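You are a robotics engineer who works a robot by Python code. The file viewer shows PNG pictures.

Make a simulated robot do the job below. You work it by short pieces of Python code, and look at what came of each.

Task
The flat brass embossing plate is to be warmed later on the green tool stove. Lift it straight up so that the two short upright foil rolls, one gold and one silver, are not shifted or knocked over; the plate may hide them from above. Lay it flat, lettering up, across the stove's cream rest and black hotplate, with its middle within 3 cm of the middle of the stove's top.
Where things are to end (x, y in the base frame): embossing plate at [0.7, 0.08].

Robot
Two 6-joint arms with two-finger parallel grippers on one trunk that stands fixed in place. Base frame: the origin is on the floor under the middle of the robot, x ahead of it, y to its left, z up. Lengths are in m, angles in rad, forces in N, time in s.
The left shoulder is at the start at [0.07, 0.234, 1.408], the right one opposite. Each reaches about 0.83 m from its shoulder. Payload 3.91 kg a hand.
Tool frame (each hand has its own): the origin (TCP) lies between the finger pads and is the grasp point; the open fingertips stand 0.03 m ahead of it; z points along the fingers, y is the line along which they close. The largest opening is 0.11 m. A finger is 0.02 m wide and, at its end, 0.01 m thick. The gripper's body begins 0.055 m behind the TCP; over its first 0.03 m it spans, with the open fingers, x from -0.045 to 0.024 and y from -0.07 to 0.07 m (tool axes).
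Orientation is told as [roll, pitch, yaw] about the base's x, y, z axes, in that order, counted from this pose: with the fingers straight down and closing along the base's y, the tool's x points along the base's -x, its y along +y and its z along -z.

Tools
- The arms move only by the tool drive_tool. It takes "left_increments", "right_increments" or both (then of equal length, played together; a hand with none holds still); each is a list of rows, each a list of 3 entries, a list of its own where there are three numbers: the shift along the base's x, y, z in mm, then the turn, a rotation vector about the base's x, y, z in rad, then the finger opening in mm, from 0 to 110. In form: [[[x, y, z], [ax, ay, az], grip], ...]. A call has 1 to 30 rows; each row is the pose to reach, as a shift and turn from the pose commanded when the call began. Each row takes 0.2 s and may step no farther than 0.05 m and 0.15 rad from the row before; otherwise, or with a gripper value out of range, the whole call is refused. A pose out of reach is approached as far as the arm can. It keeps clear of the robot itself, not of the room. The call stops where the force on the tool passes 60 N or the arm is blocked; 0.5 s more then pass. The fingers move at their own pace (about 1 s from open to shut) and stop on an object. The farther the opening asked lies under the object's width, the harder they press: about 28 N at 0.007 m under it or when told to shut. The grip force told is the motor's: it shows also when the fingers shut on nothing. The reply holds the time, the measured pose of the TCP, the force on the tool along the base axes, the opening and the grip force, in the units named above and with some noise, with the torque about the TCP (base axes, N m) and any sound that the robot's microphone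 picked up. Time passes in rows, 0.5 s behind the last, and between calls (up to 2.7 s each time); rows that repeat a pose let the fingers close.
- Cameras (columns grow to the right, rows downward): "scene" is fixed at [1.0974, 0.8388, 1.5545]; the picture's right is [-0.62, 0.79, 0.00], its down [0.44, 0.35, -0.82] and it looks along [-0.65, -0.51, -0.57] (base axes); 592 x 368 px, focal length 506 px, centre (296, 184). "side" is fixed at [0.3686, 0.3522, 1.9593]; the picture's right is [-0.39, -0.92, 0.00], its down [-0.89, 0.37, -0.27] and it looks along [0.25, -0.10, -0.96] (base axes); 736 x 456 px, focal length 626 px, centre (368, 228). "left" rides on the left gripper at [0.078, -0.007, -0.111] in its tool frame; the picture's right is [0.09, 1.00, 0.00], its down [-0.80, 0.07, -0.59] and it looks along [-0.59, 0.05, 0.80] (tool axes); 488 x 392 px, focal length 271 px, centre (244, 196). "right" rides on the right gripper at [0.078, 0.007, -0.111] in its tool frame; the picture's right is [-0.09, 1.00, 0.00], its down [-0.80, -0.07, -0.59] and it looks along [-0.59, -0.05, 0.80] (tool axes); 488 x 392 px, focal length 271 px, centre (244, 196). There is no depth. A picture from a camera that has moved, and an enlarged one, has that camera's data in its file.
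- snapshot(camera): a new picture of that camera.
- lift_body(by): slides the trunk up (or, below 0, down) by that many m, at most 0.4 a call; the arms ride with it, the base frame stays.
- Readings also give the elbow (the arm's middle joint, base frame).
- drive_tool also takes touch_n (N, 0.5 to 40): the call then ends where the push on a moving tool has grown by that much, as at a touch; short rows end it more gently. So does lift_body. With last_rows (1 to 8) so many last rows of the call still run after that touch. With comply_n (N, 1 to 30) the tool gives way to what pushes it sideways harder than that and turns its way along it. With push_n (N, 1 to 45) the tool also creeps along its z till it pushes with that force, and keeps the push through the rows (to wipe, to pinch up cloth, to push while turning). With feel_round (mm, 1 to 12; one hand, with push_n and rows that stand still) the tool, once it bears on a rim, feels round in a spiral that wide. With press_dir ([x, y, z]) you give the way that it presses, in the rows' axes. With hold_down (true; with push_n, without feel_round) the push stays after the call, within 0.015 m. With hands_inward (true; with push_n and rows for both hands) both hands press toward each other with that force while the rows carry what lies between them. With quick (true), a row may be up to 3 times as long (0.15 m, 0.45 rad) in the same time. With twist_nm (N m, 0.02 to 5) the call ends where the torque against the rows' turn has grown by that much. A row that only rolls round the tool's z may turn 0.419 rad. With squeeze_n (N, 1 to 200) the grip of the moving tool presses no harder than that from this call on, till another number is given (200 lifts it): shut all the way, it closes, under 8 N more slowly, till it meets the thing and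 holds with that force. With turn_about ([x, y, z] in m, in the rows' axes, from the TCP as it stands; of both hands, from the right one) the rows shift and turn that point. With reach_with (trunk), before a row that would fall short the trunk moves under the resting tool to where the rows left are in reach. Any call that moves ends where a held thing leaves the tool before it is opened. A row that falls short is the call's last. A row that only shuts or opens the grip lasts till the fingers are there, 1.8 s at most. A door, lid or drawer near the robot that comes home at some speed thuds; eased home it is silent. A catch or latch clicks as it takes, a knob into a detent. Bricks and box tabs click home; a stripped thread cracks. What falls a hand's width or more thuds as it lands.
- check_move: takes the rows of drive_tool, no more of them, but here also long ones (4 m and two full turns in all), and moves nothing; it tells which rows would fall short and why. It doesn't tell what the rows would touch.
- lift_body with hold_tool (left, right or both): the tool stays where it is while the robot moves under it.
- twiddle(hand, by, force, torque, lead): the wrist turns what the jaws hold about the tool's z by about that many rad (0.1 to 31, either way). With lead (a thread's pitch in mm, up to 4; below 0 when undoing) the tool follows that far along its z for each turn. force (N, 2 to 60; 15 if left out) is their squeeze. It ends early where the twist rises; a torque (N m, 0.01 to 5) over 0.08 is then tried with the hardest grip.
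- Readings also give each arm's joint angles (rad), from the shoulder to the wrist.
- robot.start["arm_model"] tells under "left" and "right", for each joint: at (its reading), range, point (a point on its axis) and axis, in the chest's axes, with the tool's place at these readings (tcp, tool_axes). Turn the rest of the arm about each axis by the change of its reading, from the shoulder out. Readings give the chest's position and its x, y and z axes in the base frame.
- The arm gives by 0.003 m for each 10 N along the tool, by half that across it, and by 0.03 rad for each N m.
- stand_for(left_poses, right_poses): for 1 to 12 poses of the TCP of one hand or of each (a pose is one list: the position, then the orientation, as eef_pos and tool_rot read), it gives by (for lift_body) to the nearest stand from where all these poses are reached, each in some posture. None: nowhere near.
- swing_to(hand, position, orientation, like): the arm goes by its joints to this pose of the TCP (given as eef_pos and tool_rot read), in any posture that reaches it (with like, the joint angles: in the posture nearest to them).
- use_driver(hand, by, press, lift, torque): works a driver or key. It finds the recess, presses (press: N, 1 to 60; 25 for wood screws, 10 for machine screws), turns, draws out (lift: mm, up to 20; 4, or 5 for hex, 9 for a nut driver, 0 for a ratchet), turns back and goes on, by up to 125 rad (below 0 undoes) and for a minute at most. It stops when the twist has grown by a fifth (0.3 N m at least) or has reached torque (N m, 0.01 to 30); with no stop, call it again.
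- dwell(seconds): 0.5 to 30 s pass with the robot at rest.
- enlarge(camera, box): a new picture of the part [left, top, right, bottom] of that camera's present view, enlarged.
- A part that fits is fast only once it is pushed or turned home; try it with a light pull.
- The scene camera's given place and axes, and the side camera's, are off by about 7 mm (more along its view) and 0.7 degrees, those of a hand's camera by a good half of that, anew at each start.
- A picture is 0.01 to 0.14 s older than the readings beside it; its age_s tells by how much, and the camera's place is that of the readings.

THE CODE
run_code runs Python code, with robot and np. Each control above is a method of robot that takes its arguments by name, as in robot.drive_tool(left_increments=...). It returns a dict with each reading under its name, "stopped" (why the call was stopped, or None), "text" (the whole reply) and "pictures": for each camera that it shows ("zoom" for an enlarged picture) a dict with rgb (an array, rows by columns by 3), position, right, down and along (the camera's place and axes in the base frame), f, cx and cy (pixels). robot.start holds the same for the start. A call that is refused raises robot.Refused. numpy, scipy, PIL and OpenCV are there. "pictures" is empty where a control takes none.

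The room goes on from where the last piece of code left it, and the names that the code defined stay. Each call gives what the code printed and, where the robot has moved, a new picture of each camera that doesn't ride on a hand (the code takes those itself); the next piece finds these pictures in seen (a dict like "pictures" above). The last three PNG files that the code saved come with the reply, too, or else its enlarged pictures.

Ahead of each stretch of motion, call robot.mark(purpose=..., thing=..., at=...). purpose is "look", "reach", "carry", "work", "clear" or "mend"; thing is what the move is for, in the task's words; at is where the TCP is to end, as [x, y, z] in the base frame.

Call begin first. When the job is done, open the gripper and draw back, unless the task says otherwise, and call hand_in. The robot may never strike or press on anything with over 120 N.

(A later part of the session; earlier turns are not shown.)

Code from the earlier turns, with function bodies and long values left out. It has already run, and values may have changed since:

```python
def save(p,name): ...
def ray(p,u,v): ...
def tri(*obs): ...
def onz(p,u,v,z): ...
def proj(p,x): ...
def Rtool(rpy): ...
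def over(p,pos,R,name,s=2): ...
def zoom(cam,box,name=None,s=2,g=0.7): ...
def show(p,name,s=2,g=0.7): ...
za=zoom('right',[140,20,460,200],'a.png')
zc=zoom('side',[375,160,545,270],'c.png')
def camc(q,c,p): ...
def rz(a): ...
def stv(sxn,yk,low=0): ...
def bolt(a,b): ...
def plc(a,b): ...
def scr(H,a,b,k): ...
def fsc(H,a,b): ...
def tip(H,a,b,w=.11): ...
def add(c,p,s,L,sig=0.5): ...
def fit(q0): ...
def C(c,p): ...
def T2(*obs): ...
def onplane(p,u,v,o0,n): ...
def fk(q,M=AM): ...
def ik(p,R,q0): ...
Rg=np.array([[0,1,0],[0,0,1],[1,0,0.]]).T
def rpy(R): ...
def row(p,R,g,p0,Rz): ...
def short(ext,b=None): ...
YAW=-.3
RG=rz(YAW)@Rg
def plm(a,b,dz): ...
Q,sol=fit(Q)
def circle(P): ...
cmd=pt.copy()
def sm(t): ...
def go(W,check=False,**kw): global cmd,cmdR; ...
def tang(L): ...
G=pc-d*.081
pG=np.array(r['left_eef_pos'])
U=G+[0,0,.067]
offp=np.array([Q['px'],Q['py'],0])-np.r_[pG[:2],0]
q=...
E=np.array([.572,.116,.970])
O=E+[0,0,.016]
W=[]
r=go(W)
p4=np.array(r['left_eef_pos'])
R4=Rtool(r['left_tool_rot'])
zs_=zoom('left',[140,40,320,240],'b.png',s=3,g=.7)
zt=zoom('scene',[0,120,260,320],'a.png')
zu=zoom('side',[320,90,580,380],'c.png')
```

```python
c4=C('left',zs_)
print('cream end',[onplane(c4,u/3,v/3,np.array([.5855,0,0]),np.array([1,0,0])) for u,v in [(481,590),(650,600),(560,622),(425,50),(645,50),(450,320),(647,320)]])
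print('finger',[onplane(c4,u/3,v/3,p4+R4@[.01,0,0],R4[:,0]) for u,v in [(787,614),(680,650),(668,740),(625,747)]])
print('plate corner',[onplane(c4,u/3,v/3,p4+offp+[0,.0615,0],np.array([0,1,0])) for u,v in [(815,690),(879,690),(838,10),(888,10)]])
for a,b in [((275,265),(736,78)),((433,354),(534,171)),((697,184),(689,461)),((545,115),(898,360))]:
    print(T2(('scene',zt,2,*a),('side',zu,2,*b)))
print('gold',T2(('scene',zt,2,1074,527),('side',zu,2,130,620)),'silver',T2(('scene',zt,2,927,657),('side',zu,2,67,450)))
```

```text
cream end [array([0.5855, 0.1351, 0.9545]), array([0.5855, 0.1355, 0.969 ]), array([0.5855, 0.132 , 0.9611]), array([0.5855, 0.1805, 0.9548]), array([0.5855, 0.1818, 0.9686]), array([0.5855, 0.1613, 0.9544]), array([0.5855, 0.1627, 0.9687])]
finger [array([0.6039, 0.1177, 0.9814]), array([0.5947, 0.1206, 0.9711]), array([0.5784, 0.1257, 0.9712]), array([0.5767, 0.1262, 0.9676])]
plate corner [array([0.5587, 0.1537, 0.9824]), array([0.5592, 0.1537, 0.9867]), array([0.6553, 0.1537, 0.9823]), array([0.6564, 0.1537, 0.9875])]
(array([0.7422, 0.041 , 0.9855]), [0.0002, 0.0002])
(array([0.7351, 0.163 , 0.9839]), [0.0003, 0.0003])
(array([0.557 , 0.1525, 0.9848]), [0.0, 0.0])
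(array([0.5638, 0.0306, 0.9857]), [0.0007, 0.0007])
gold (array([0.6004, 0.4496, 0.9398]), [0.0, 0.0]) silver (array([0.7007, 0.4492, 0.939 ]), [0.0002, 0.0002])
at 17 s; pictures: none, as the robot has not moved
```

```python
YAW2=-.355;RG2=rz(YAW2)@Rg
E=np.array([.572,.115,.9695]);a=cmd.copy()
W=[]
for t,z in [(.15,.984),(.45,.9815),(.75,.979),(.95,.977),(1,.9755),(1,.974),(1,.973),(1,.972),(1,.9712),(1,.9704),(1,.9696)]:
    p=a+(E-a)*t;p[2]=z;W.append((p,rz(YAW+(YAW2-YAW)*t)@Rg,0))
r=go(W,touch_n=6)
p5=np.array(r['left_eef_pos']);R5=Rtool(r['left_tool_rot'])
zv=zoom('left',[140,40,320,240],'b.png',s=3,g=.6)
```

```text
stopped: None
time: 19.8
left_eef_pos: [0.5724, 0.1163, 0.9722]
left_tool_rot: [1.574, 0.001, -1.925]
left_force: [1.5, -0.5, -3.4]
left_wrist_torque: [0.2, 0.61, -0.04]
left_width: 0.005
left_grasp_force: 28.2
left_joint angles: [0.033, -0.117, 0.0, 1.312, -1.075, 0.389, -0.653]
left_elbow: [0.1107, 0.1955, 1.0584]
left joints allow a turn about the tool's z of: [2.269, -3.665]
chest position: [0.0065, 0.0011, 1.4051]
at 20 s; pictures: scene, side, b.png
```

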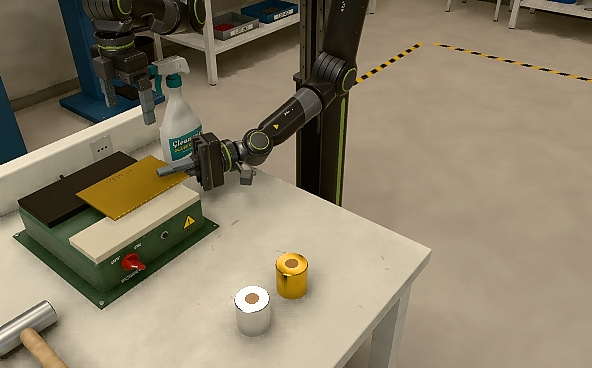

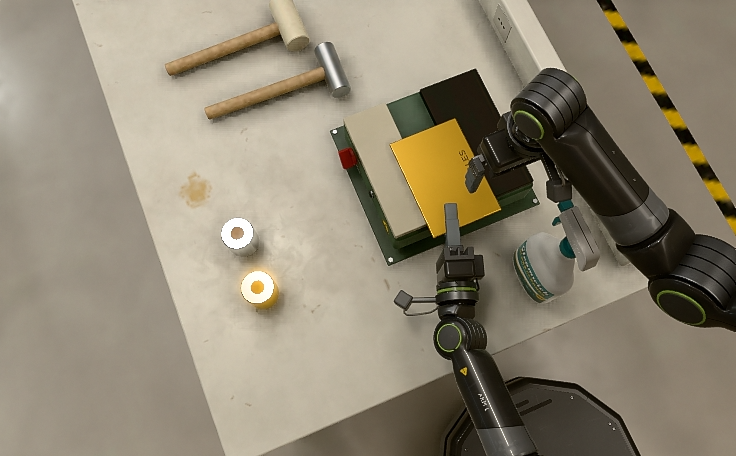

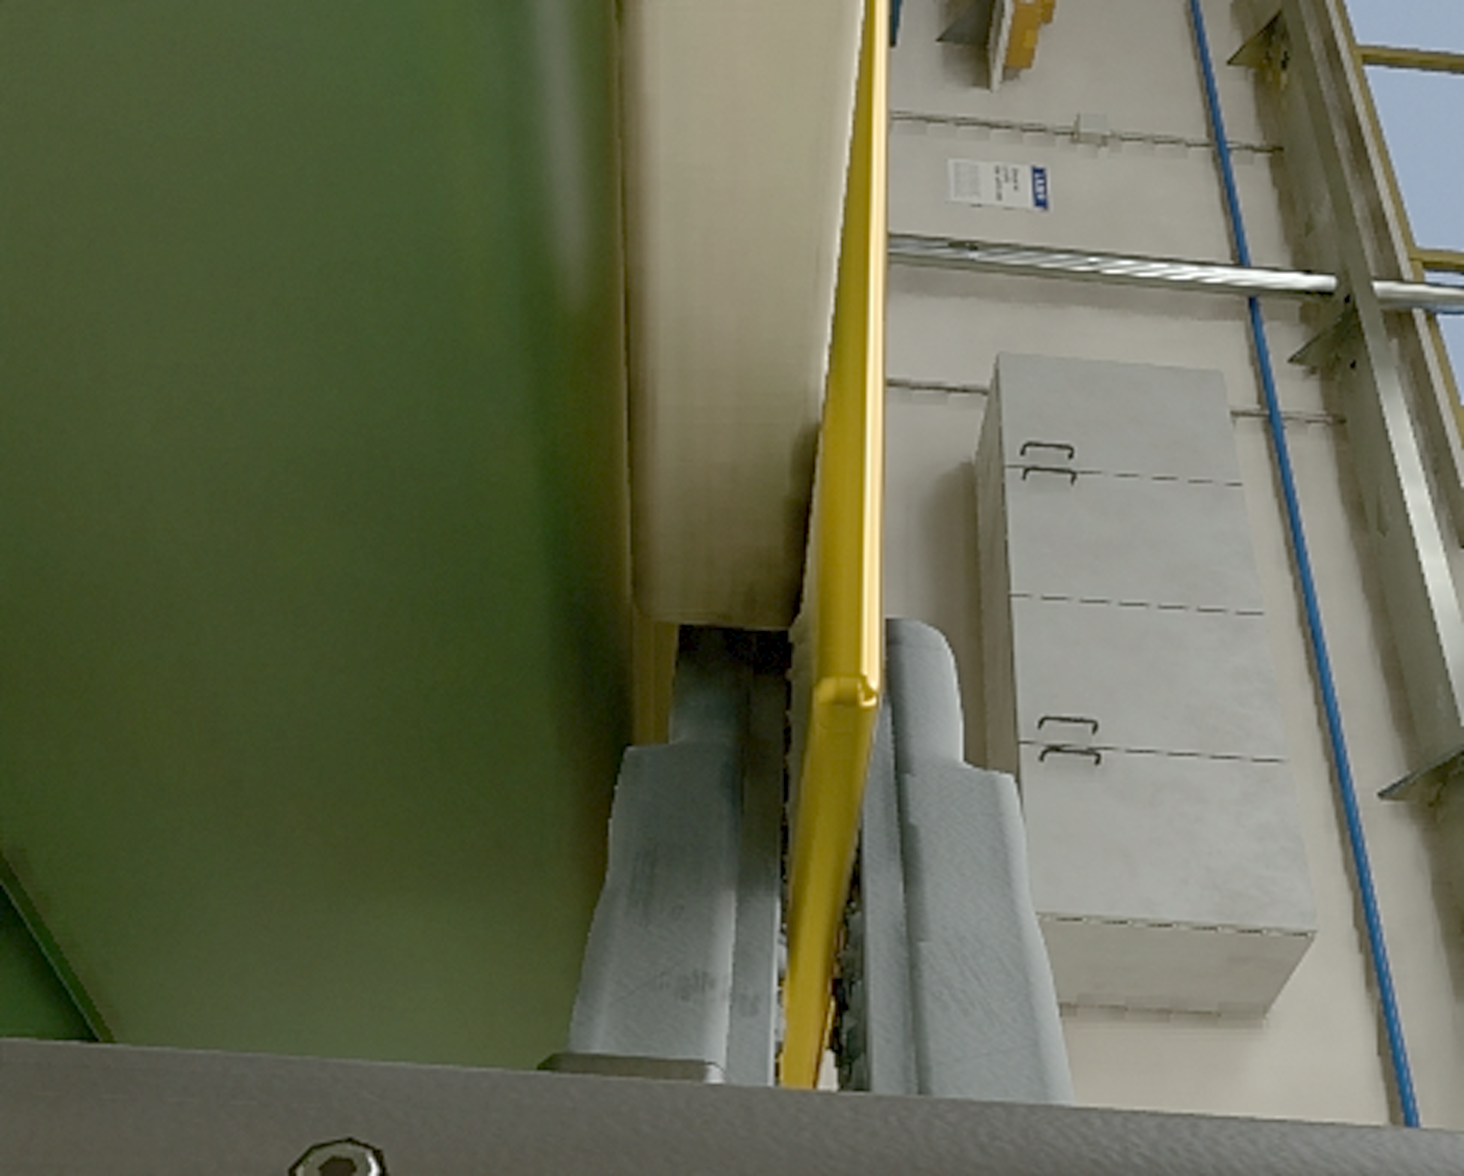

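```python
robot.mark(purpose='clear',thing='embossing plate',at=[.522,.113,.976])
r=go([(np.array([.572,.115,z]),RG2,13) for z in (.9708,.9728,.9745)])
p6=np.array(r['left_eef_pos']);R6=Rtool(r['left_tool_rot'])
zw=zoom('left',[190,110,290,220],'b.png',s=3,g=.55)
zx=zoom('side',[370,100,520,260],'c.png')
```

```text
stopped: None
time: 20.6
left_eef_pos: [0.5721, 0.1153, 0.9768]
left_tool_rot: [1.572, -0.001, -1.927]
left_force: [-0.5, -0.4, -2.9]
left_wrist_torque: [0.03, 0.07, -0.02]
left_width: 0.0134
left_grasp_force: 1.6
left_joint angles: [0.03, -0.12, 0.0, 1.332, -1.124, 0.38, -0.606]
left_elbow: [0.1085, 0.1945, 1.0577]
left joints allow a turn about the tool's z of: [2.443, -3.491]
chest position: [0.0061, 0.0011, 1.405]
at 21 s; pictures: scene, side, b.png, c.png
```

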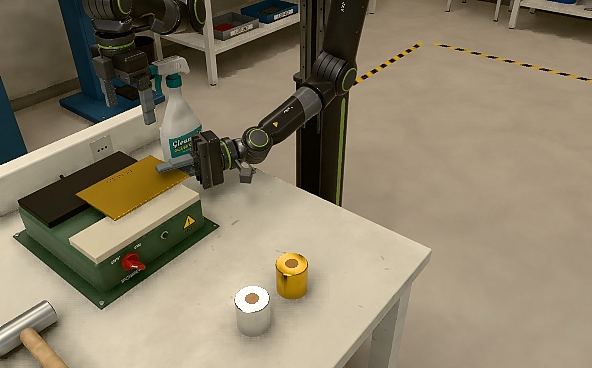

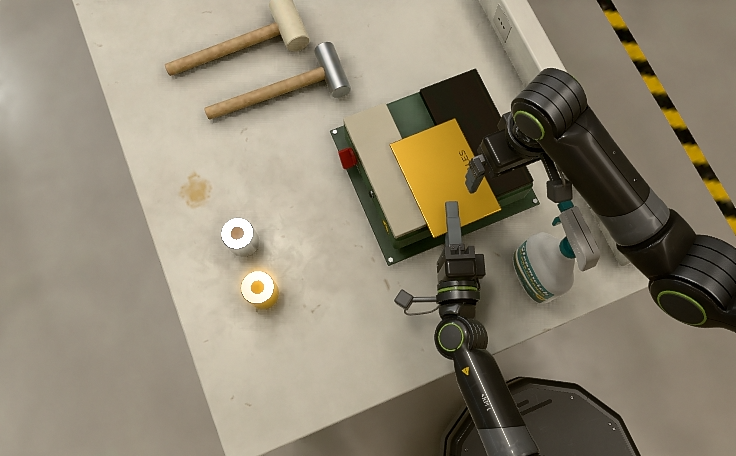

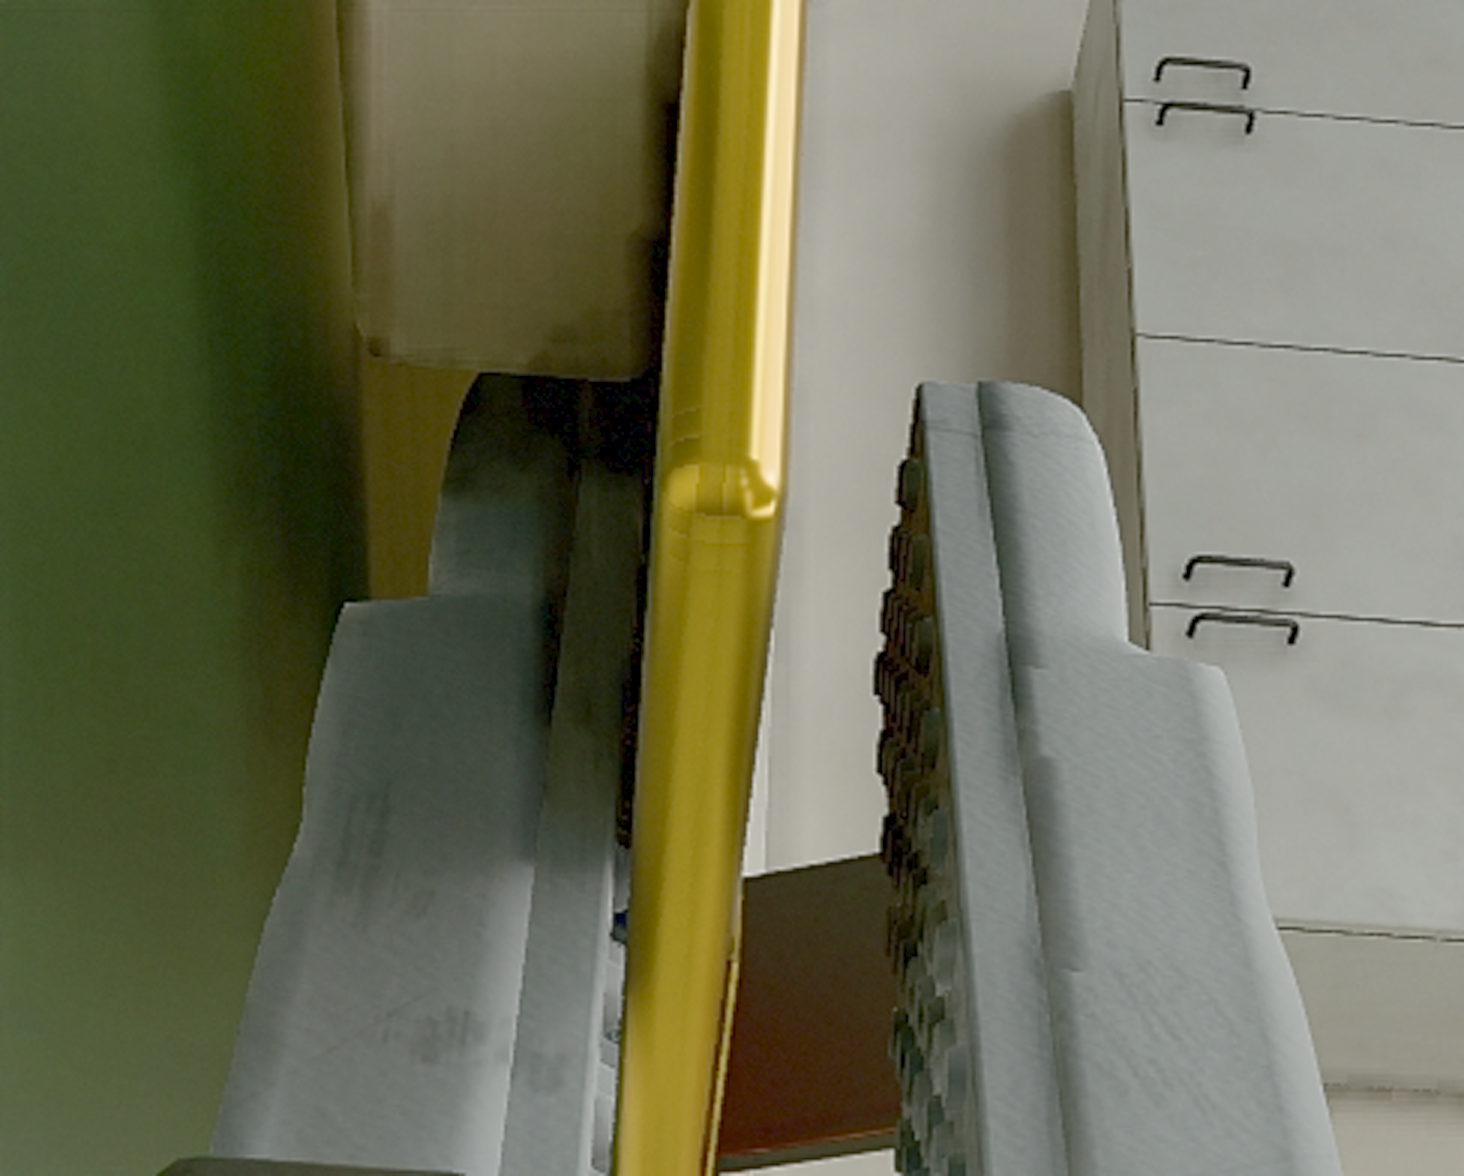

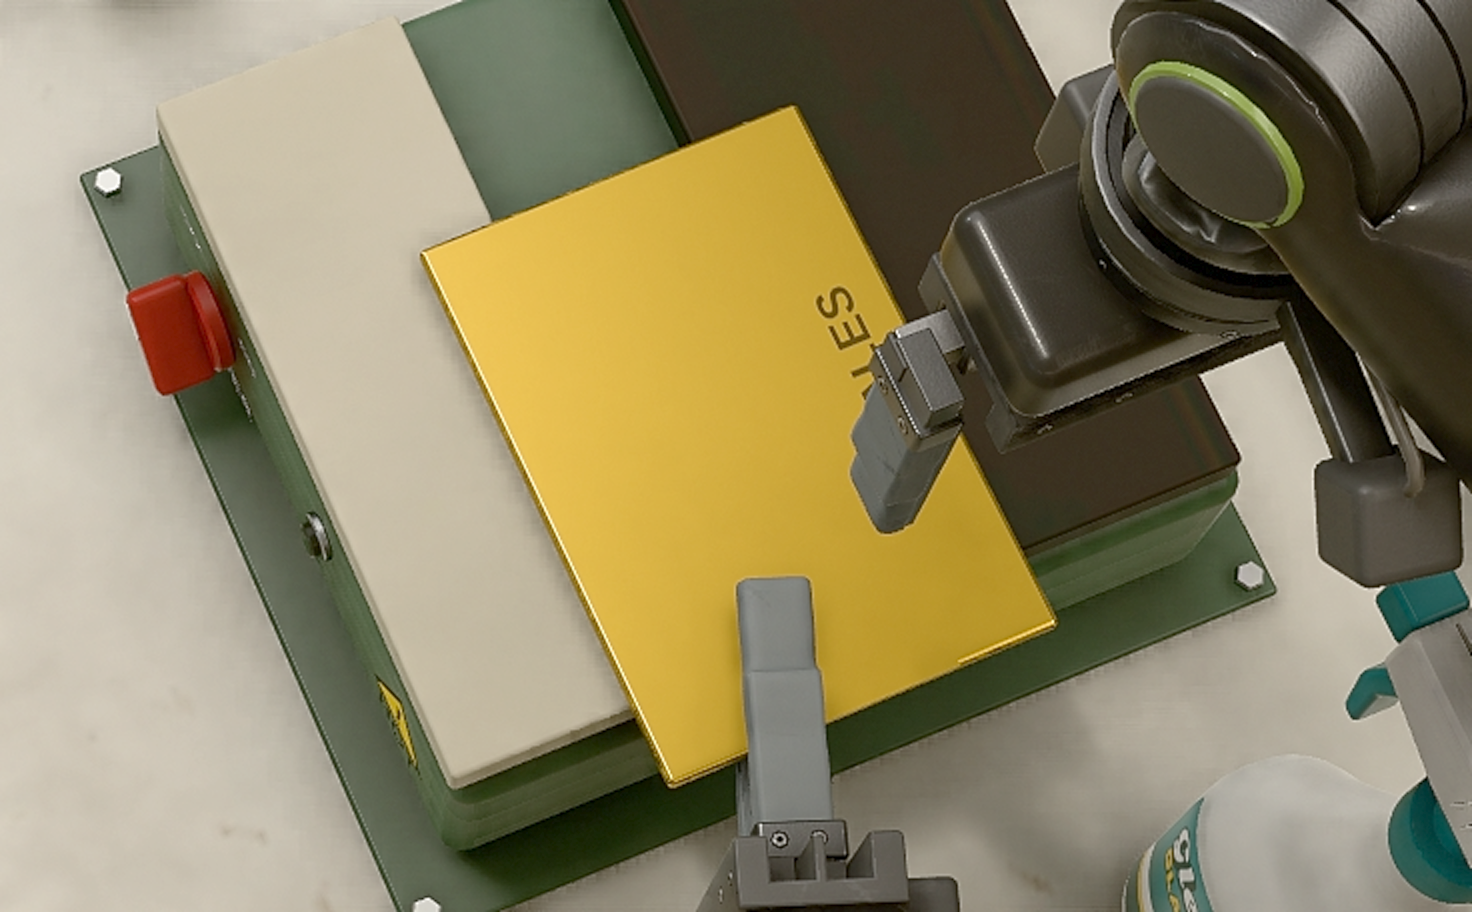

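```python
zw2=zoom('left',[190,110,290,220],'b.png',s=2,g=.55)
print(zw['position'],zw2['position'],p6+zw2['position']-zw['position'])
K=[onz(C('side',zx),u/2,v/2,.972) for u,v in [(794,105),(420,254),(671,785),(1057,624)]];print(K,np.mean(K,0))
```

```text
[0.4941 0.2275 0.9695] [0.4941 0.2275 0.9695] [0.5721 0.1153 0.9768]
[array([0.7383, 0.0312, 0.972 ]), array([0.7373, 0.1547, 0.972 ]), array([0.559, 0.153, 0.972]), array([0.5598, 0.0297, 0.972 ])] [0.6486 0.0922 0.972 ]
at 21 s; pictures: b.png
```

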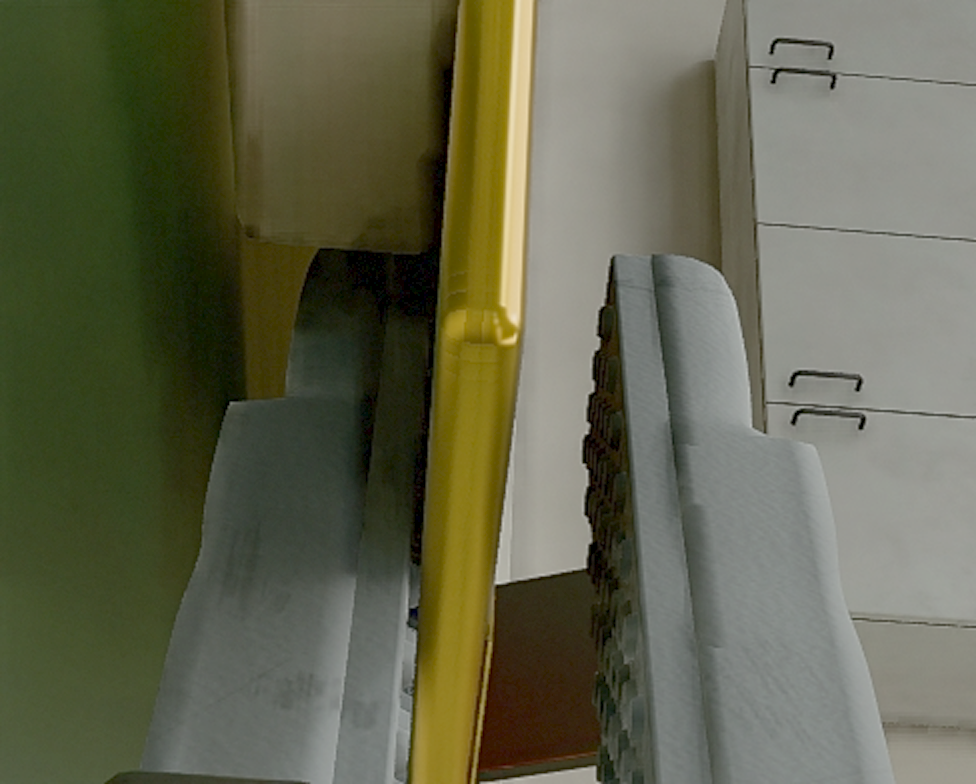

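```python
r=go([(np.array([.572,.115,.9732]),RG2,13),(np.array([.570,.115,.9728]),RG2,13)])
zw2=zoom('left',[190,110,290,220],'b.png',s=2,g=.55)
```

```text
stopped: None
time: 21.4
left_eef_pos: [0.568, 0.1146, 0.9763]
left_tool_rot: [1.573, -0.001, -1.927]
left_force: [0.3, -0.3, -1.8]
left_wrist_torque: [0.04, 0.02, 0.03]
left_width: 0.0133
left_grasp_force: 1.2
left_joint angles: [0.021, -0.122, 0.0, 1.339, -1.121, 0.384, -0.611]
left_elbow: [0.1049, 0.191, 1.0562]
left joints allow a turn about the tool's z of: [2.443, -3.491]
chest position: [0.0055, -0.0003, 1.4034]
at 21 s; pictures: scene, side, b.png
```

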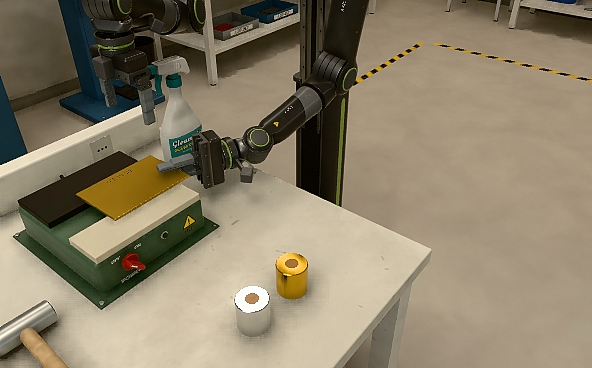

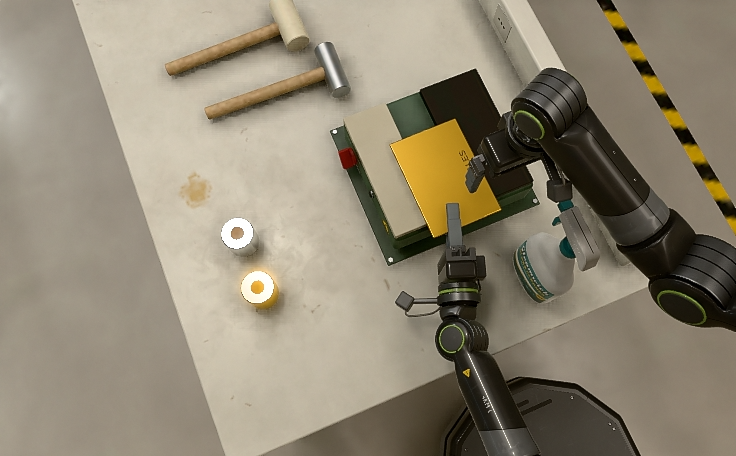

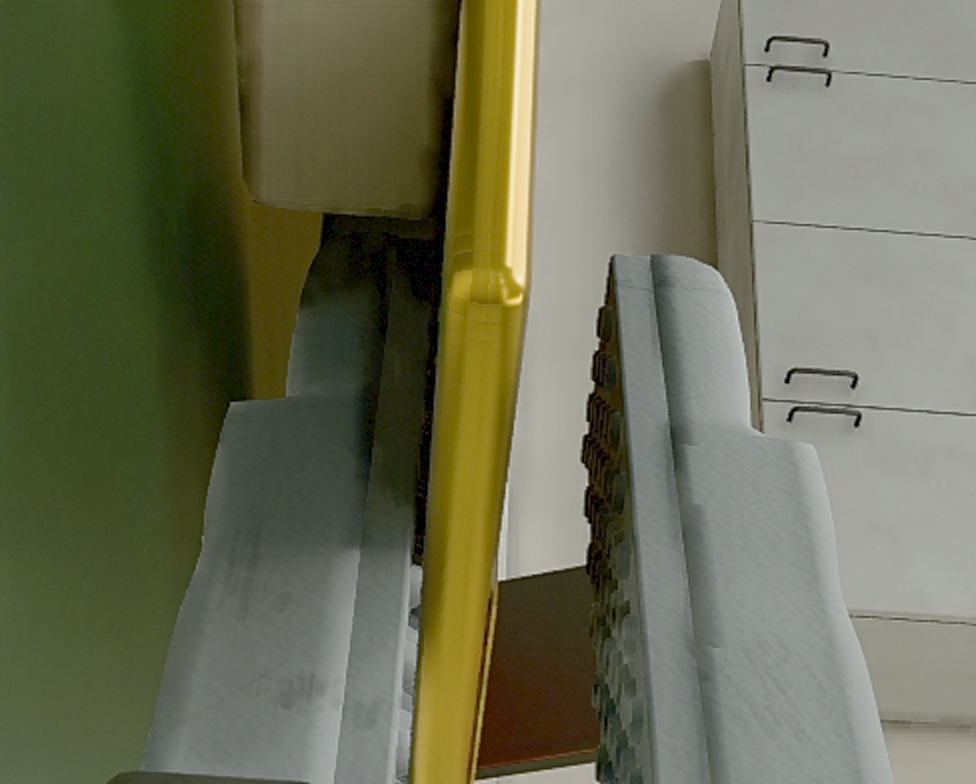

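```python
a=cmd.copy();B=np.array([.523,.111,.9715])
W=[(np.array([.5695,.115,.9715]),RG2,13)]
for t in np.linspace(0,1,7)[1:]:
    p=a+(B-a)*sm(t);p[2]=.9715;W.append((p,RG2,13))
r=go(W)
zw2=zoom('left',[150,40,310,220],'b.png',s=2,g=.6)
zx=zoom('side',[370,100,520,260],'c.png')
```

```text
stopped: None
time: 23.8
left_eef_pos: [0.5214, 0.1117, 0.9727]
left_tool_rot: [1.573, -0.001, -1.927]
left_force: [0.2, 0.3, 0.4]
left_wrist_torque: [0.01, -0.01, 0.01]
left_width: 0.013
left_grasp_force: 0.1
left_joint angles: [-0.11, -0.162, 0.0, 1.443, -1.175, 0.429, -0.604]
left_elbow: [0.0648, 0.1784, 1.0579]
left joints allow a turn about the tool's z of: [2.443, -3.491]
chest position: [0.0053, 0.0012, 1.404]
at 24 s; pictures: scene, side, b.png, c.png
```

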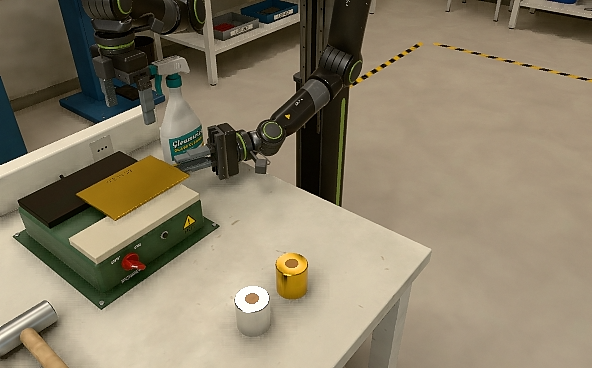

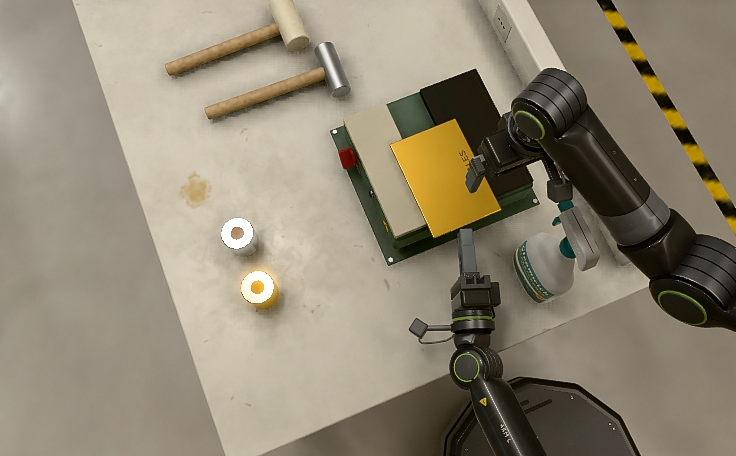

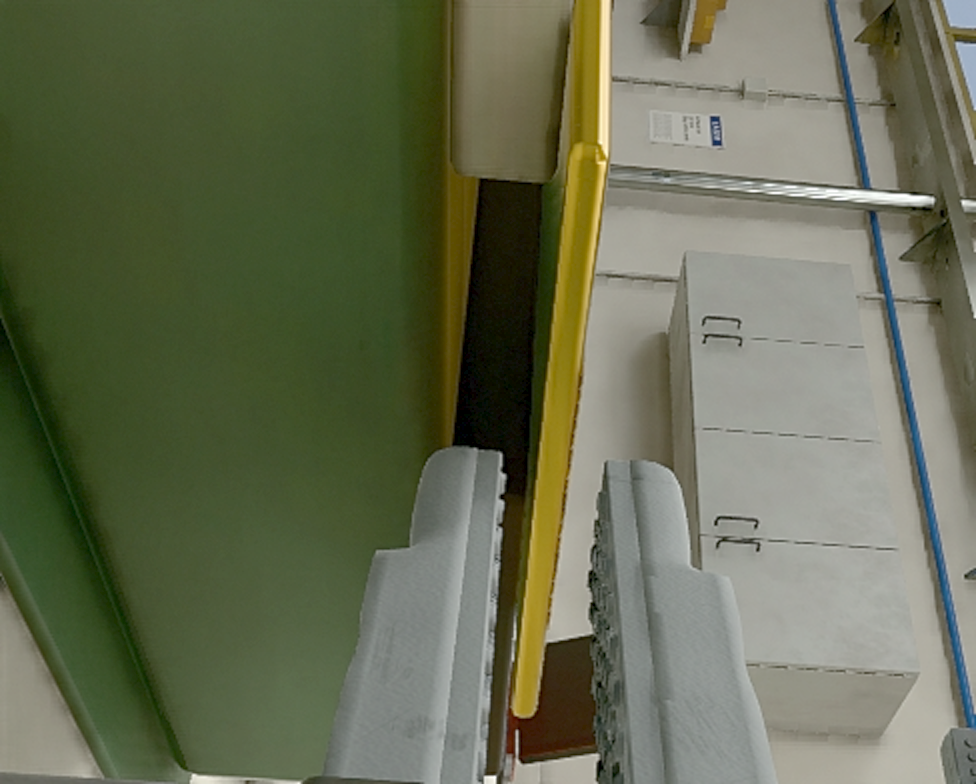

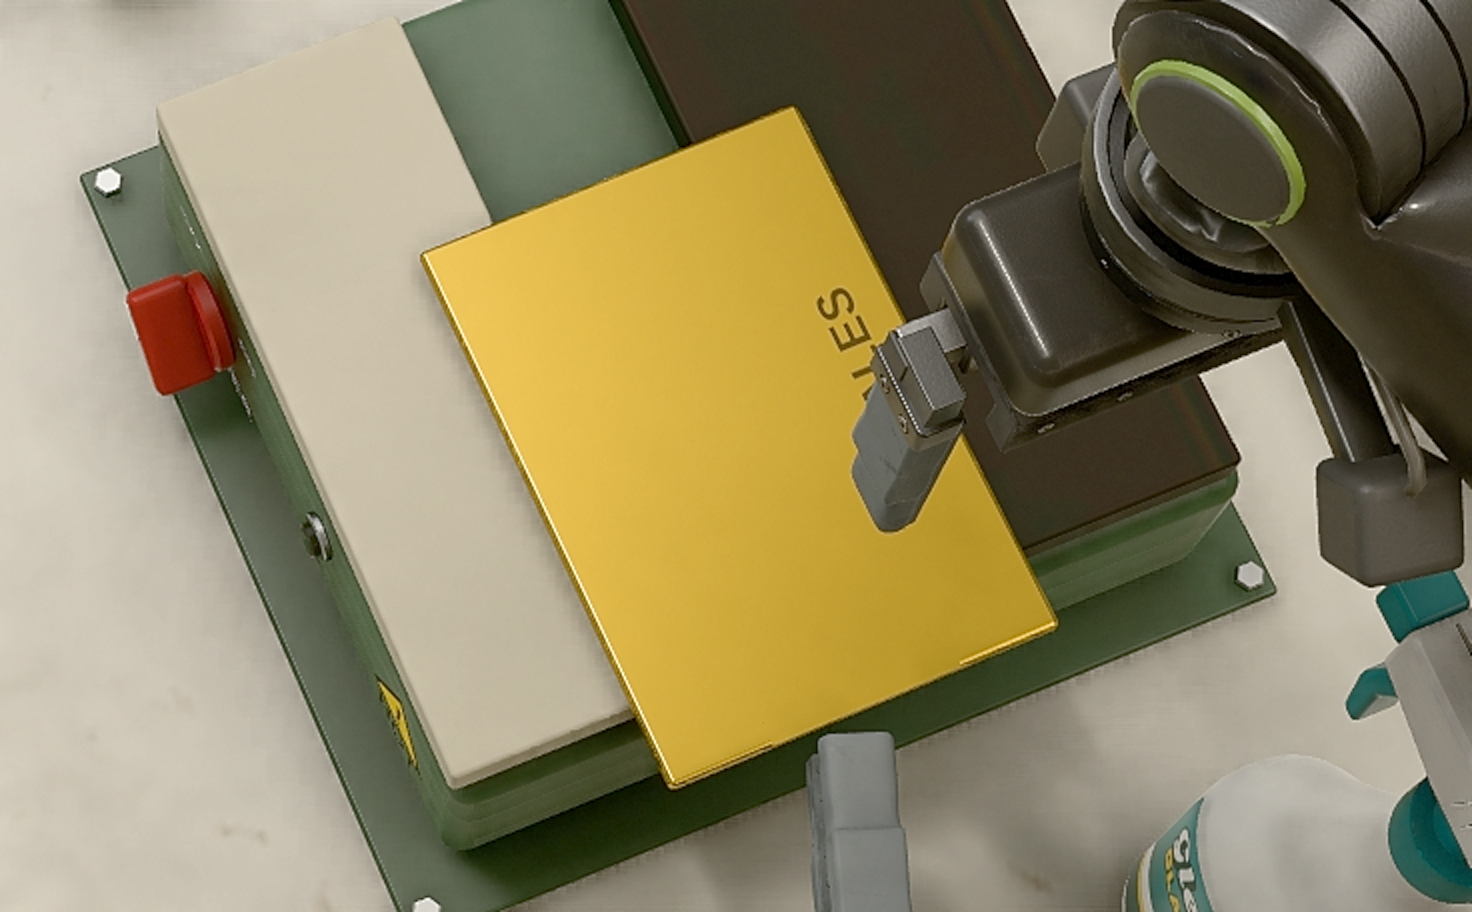

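```python
F=np.array([.5795,.1008,.975]);S0=np.array([.5255,.1108,.975])
robot.mark(purpose='work',thing='embossing plate',at=[float(v) for v in F])
a=cmd.copy()
W=[(a+(S0-a)*t,RG2,0) for t in (.25,.5,.75,1)]+[(S0+(F-S0)*t,RG2,0) for t in (.04,.1,.19,.28,.37,.46,.55,.64,.73,.82,.9,.96,1)]
print(go(W,check=True))
r=go(W,touch_n=20)
zw2=zoom('left',[150,40,310,220],'b.png',s=2,g=.6)
zx=zoom('side',[340,60,540,260],'c.png')
zy=zoom('scene',[0,120,260,320],'a.png')
```

```text
every row is in reach
stopped: None
time: 27.6
left_eef_pos: [0.5803, 0.1017, 0.9762]
left_tool_rot: [1.573, -0.002, -1.925]
left_force: [-3.1, 1.6, 1.2]
left_wrist_torque: [-0.04, -0.05, 0.04]
left_width: 0.0
left_grasp_force: 21.7
left_joint angles: [0.058, -0.143, 0.0, 1.288, -1.082, 0.374, -0.668]
left_elbow: [0.1202, 0.1855, 1.0589]
left joints allow a turn about the tool's z of: [2.269, -3.665]
chest position: [0.0048, 0.0025, 1.4045]
at 28 s; pictures: scene, side, b.png, c.png, a.png
```

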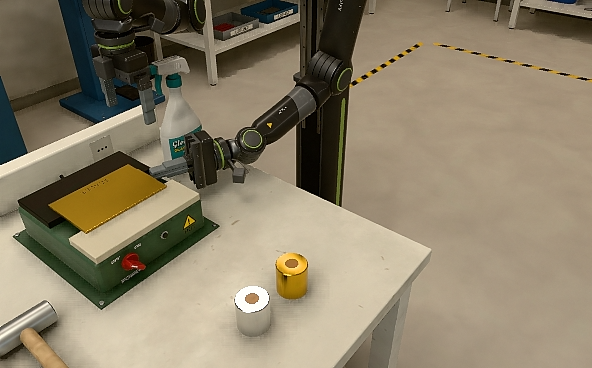

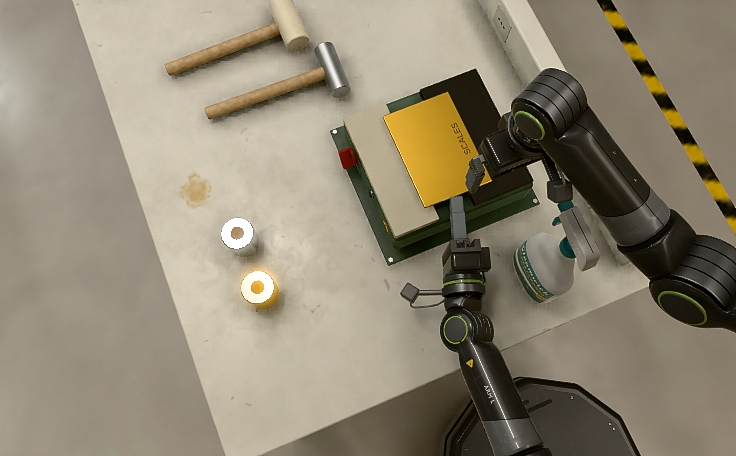

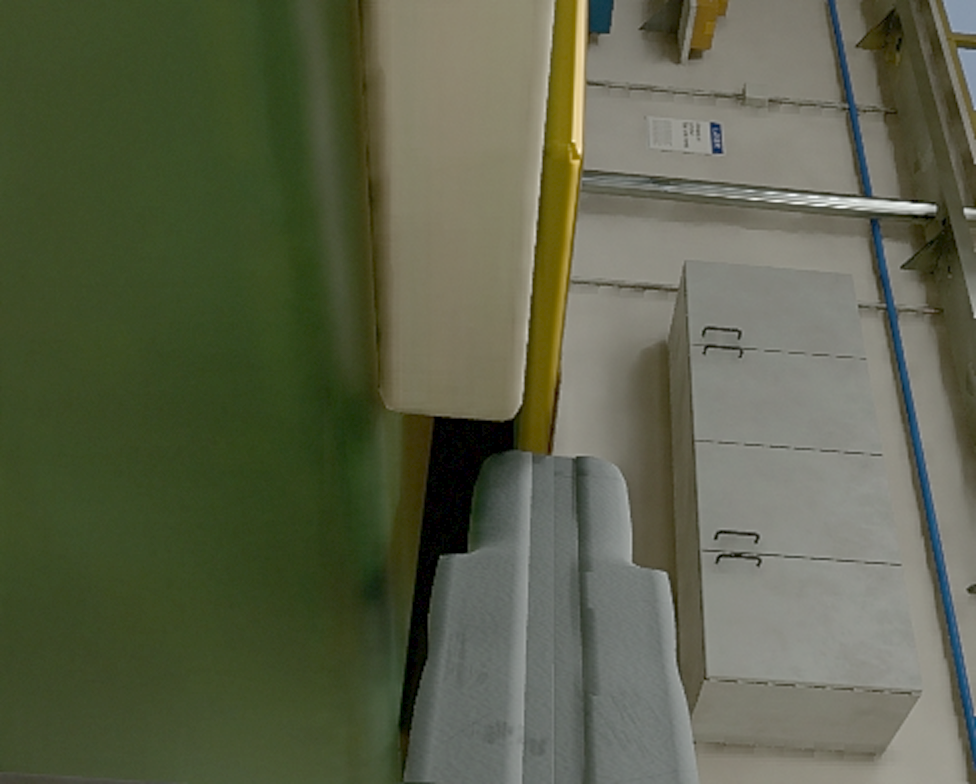

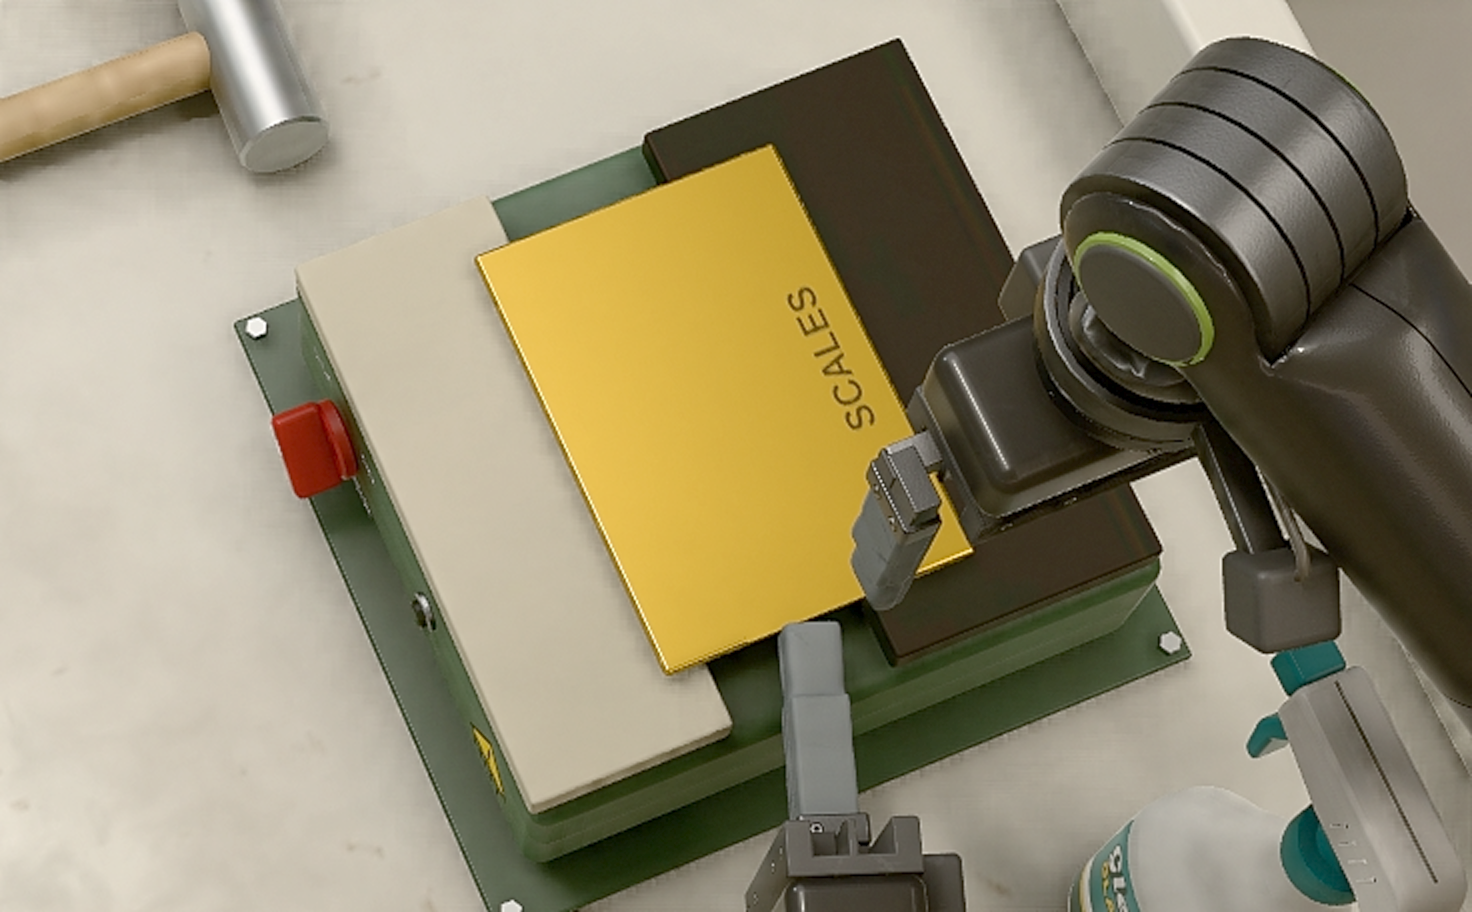

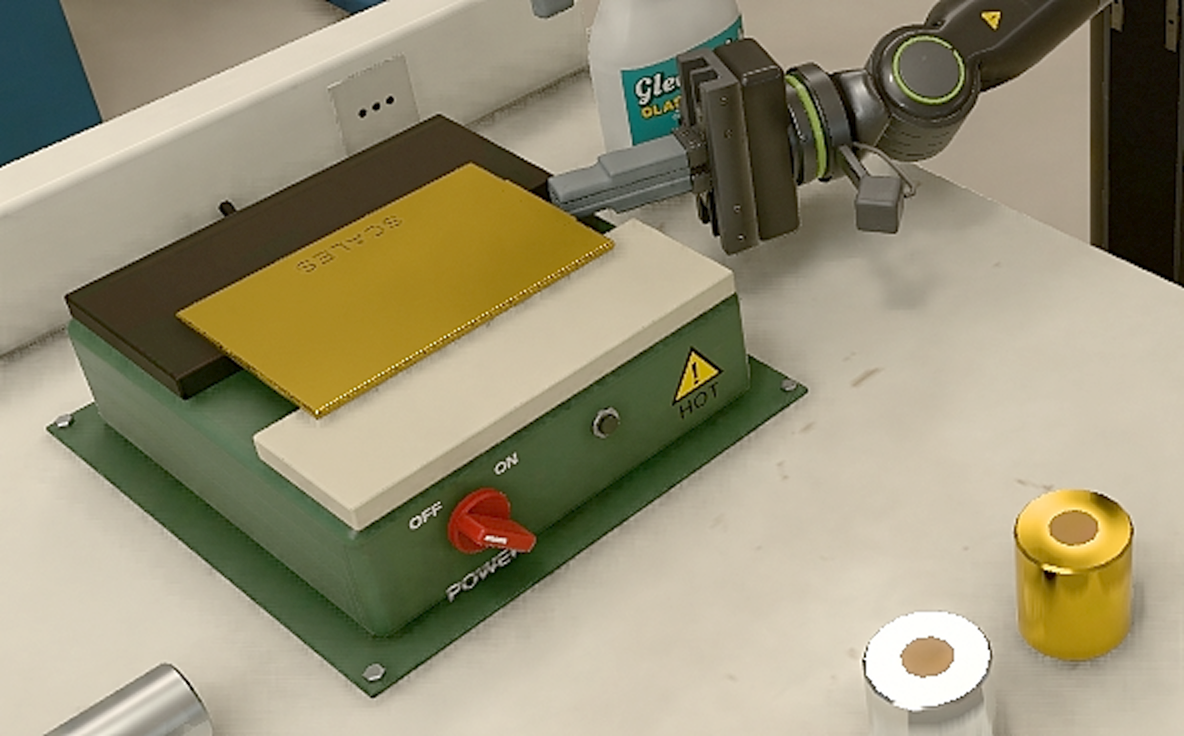

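```python
K=[T2(('scene',zy,2,*a),('side',zx,2,*b))[0] for a,b in [((177,314),(773,144)),((317,415),(476,257)),((613,243),(668,673)),((470,164),(973,552))]];print(K,np.mean(K,0))
a=cmd.copy();m=np.array([.515,.115,.985]);e=np.array([.47,.20,1.01])
W=[]
for t in np.linspace(0,1,11)[1:]:
    s=sm(t);p=(1-s)**2*a+2*s*(1-s)*m+s*s*e;W.append((p,RG2,0 if p[0]>.54 else 110))
t=go(W,check=True);print(t)
if t.startswith('every'):
    robot.mark(purpose='clear',thing='embossing plate',at=[float(v) for v in e])
    r=go(W)
    zx=zoom('side',[340,60,540,260],'c.png')
    zy=zoom('scene',[0,120,260,320],'a.png')
    zz=zoom('side',[180,200,330,360],'b.png',s=1,g=1)
```

```text
[array([0.7886, 0.0215, 0.9726]), array([0.7893, 0.1447, 0.9722]), array([0.6111, 0.1447, 0.972 ]), array([0.6108, 0.0219, 0.9721])] [0.6999 0.0832 0.9722]
every row is in reach
stopped: None
time: 30.1
left_eef_pos: [0.4716, 0.2011, 1.0091]
left_tool_rot: [1.573, -0.002, -1.927]
left_force: [0.4, -0.4, -0.2]
left_wrist_torque: [0.02, 0.01, -0.02]
left_width: 0.1098
left_grasp_force: 0.0
left_joint angles: [-0.267, 0.04, 0.0, 1.716, -1.258, 0.429, -0.286]
left_elbow: [0.0048, 0.2465, 1.0636]
left joints allow a turn about the tool's z of: [2.618, -3.316]
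chest position: [0.0051, 0.0029, 1.4044]
at 30 s; pictures: scene, side, c.png, a.png, b.png
```

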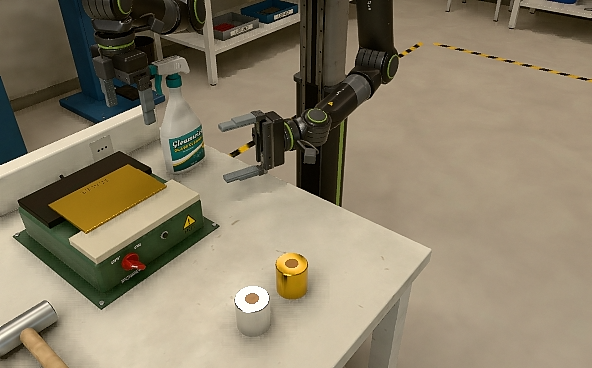

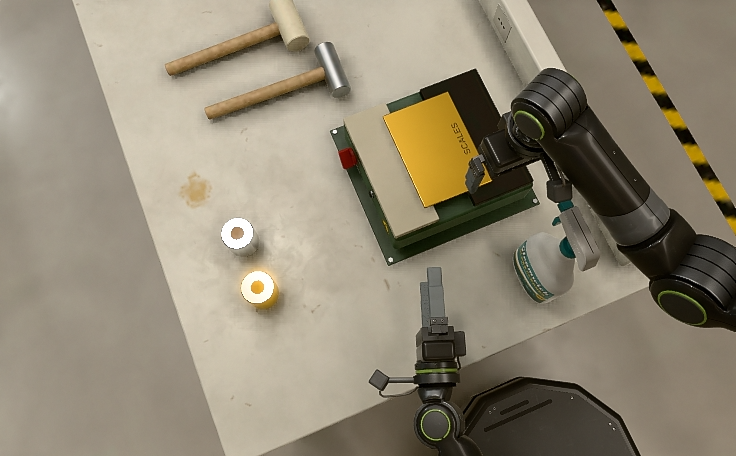

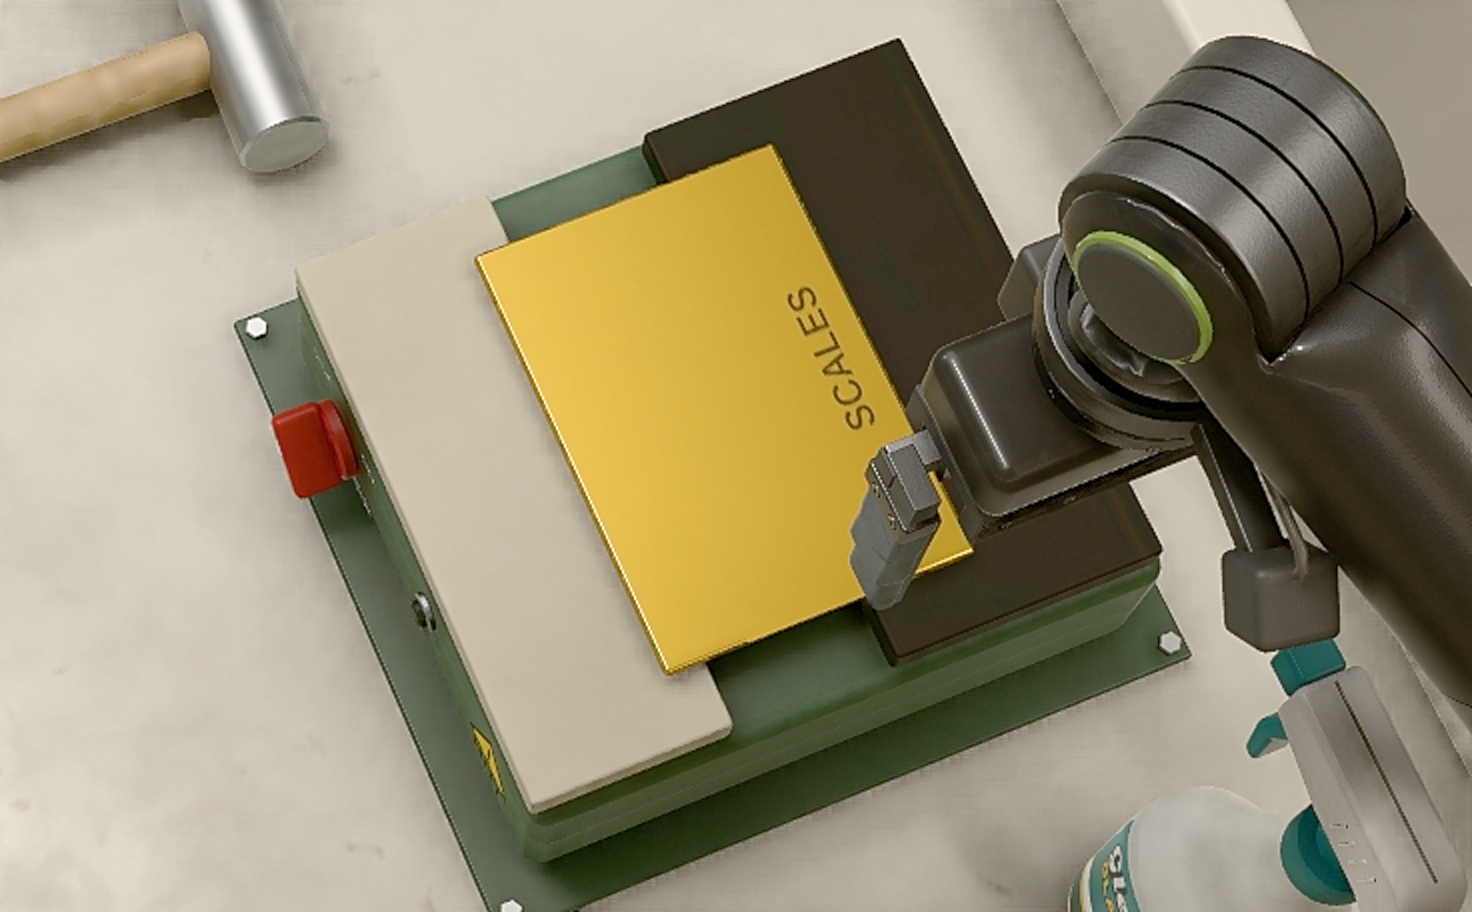

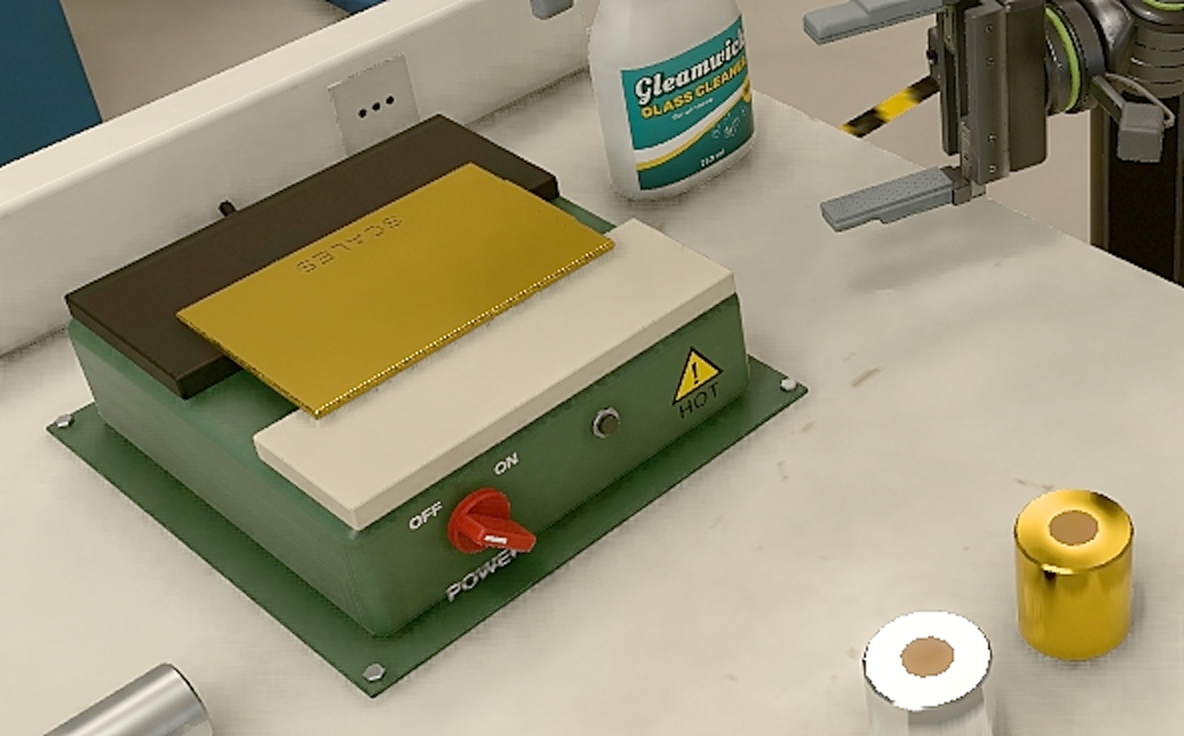

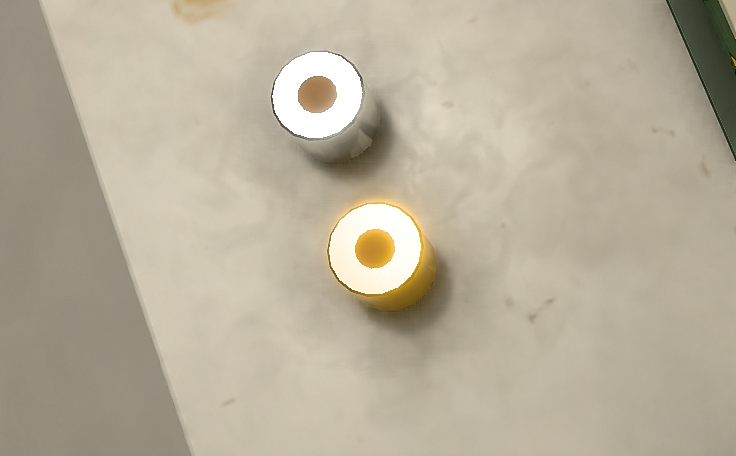

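Request:
hand_in()

```text
Handed in.
```

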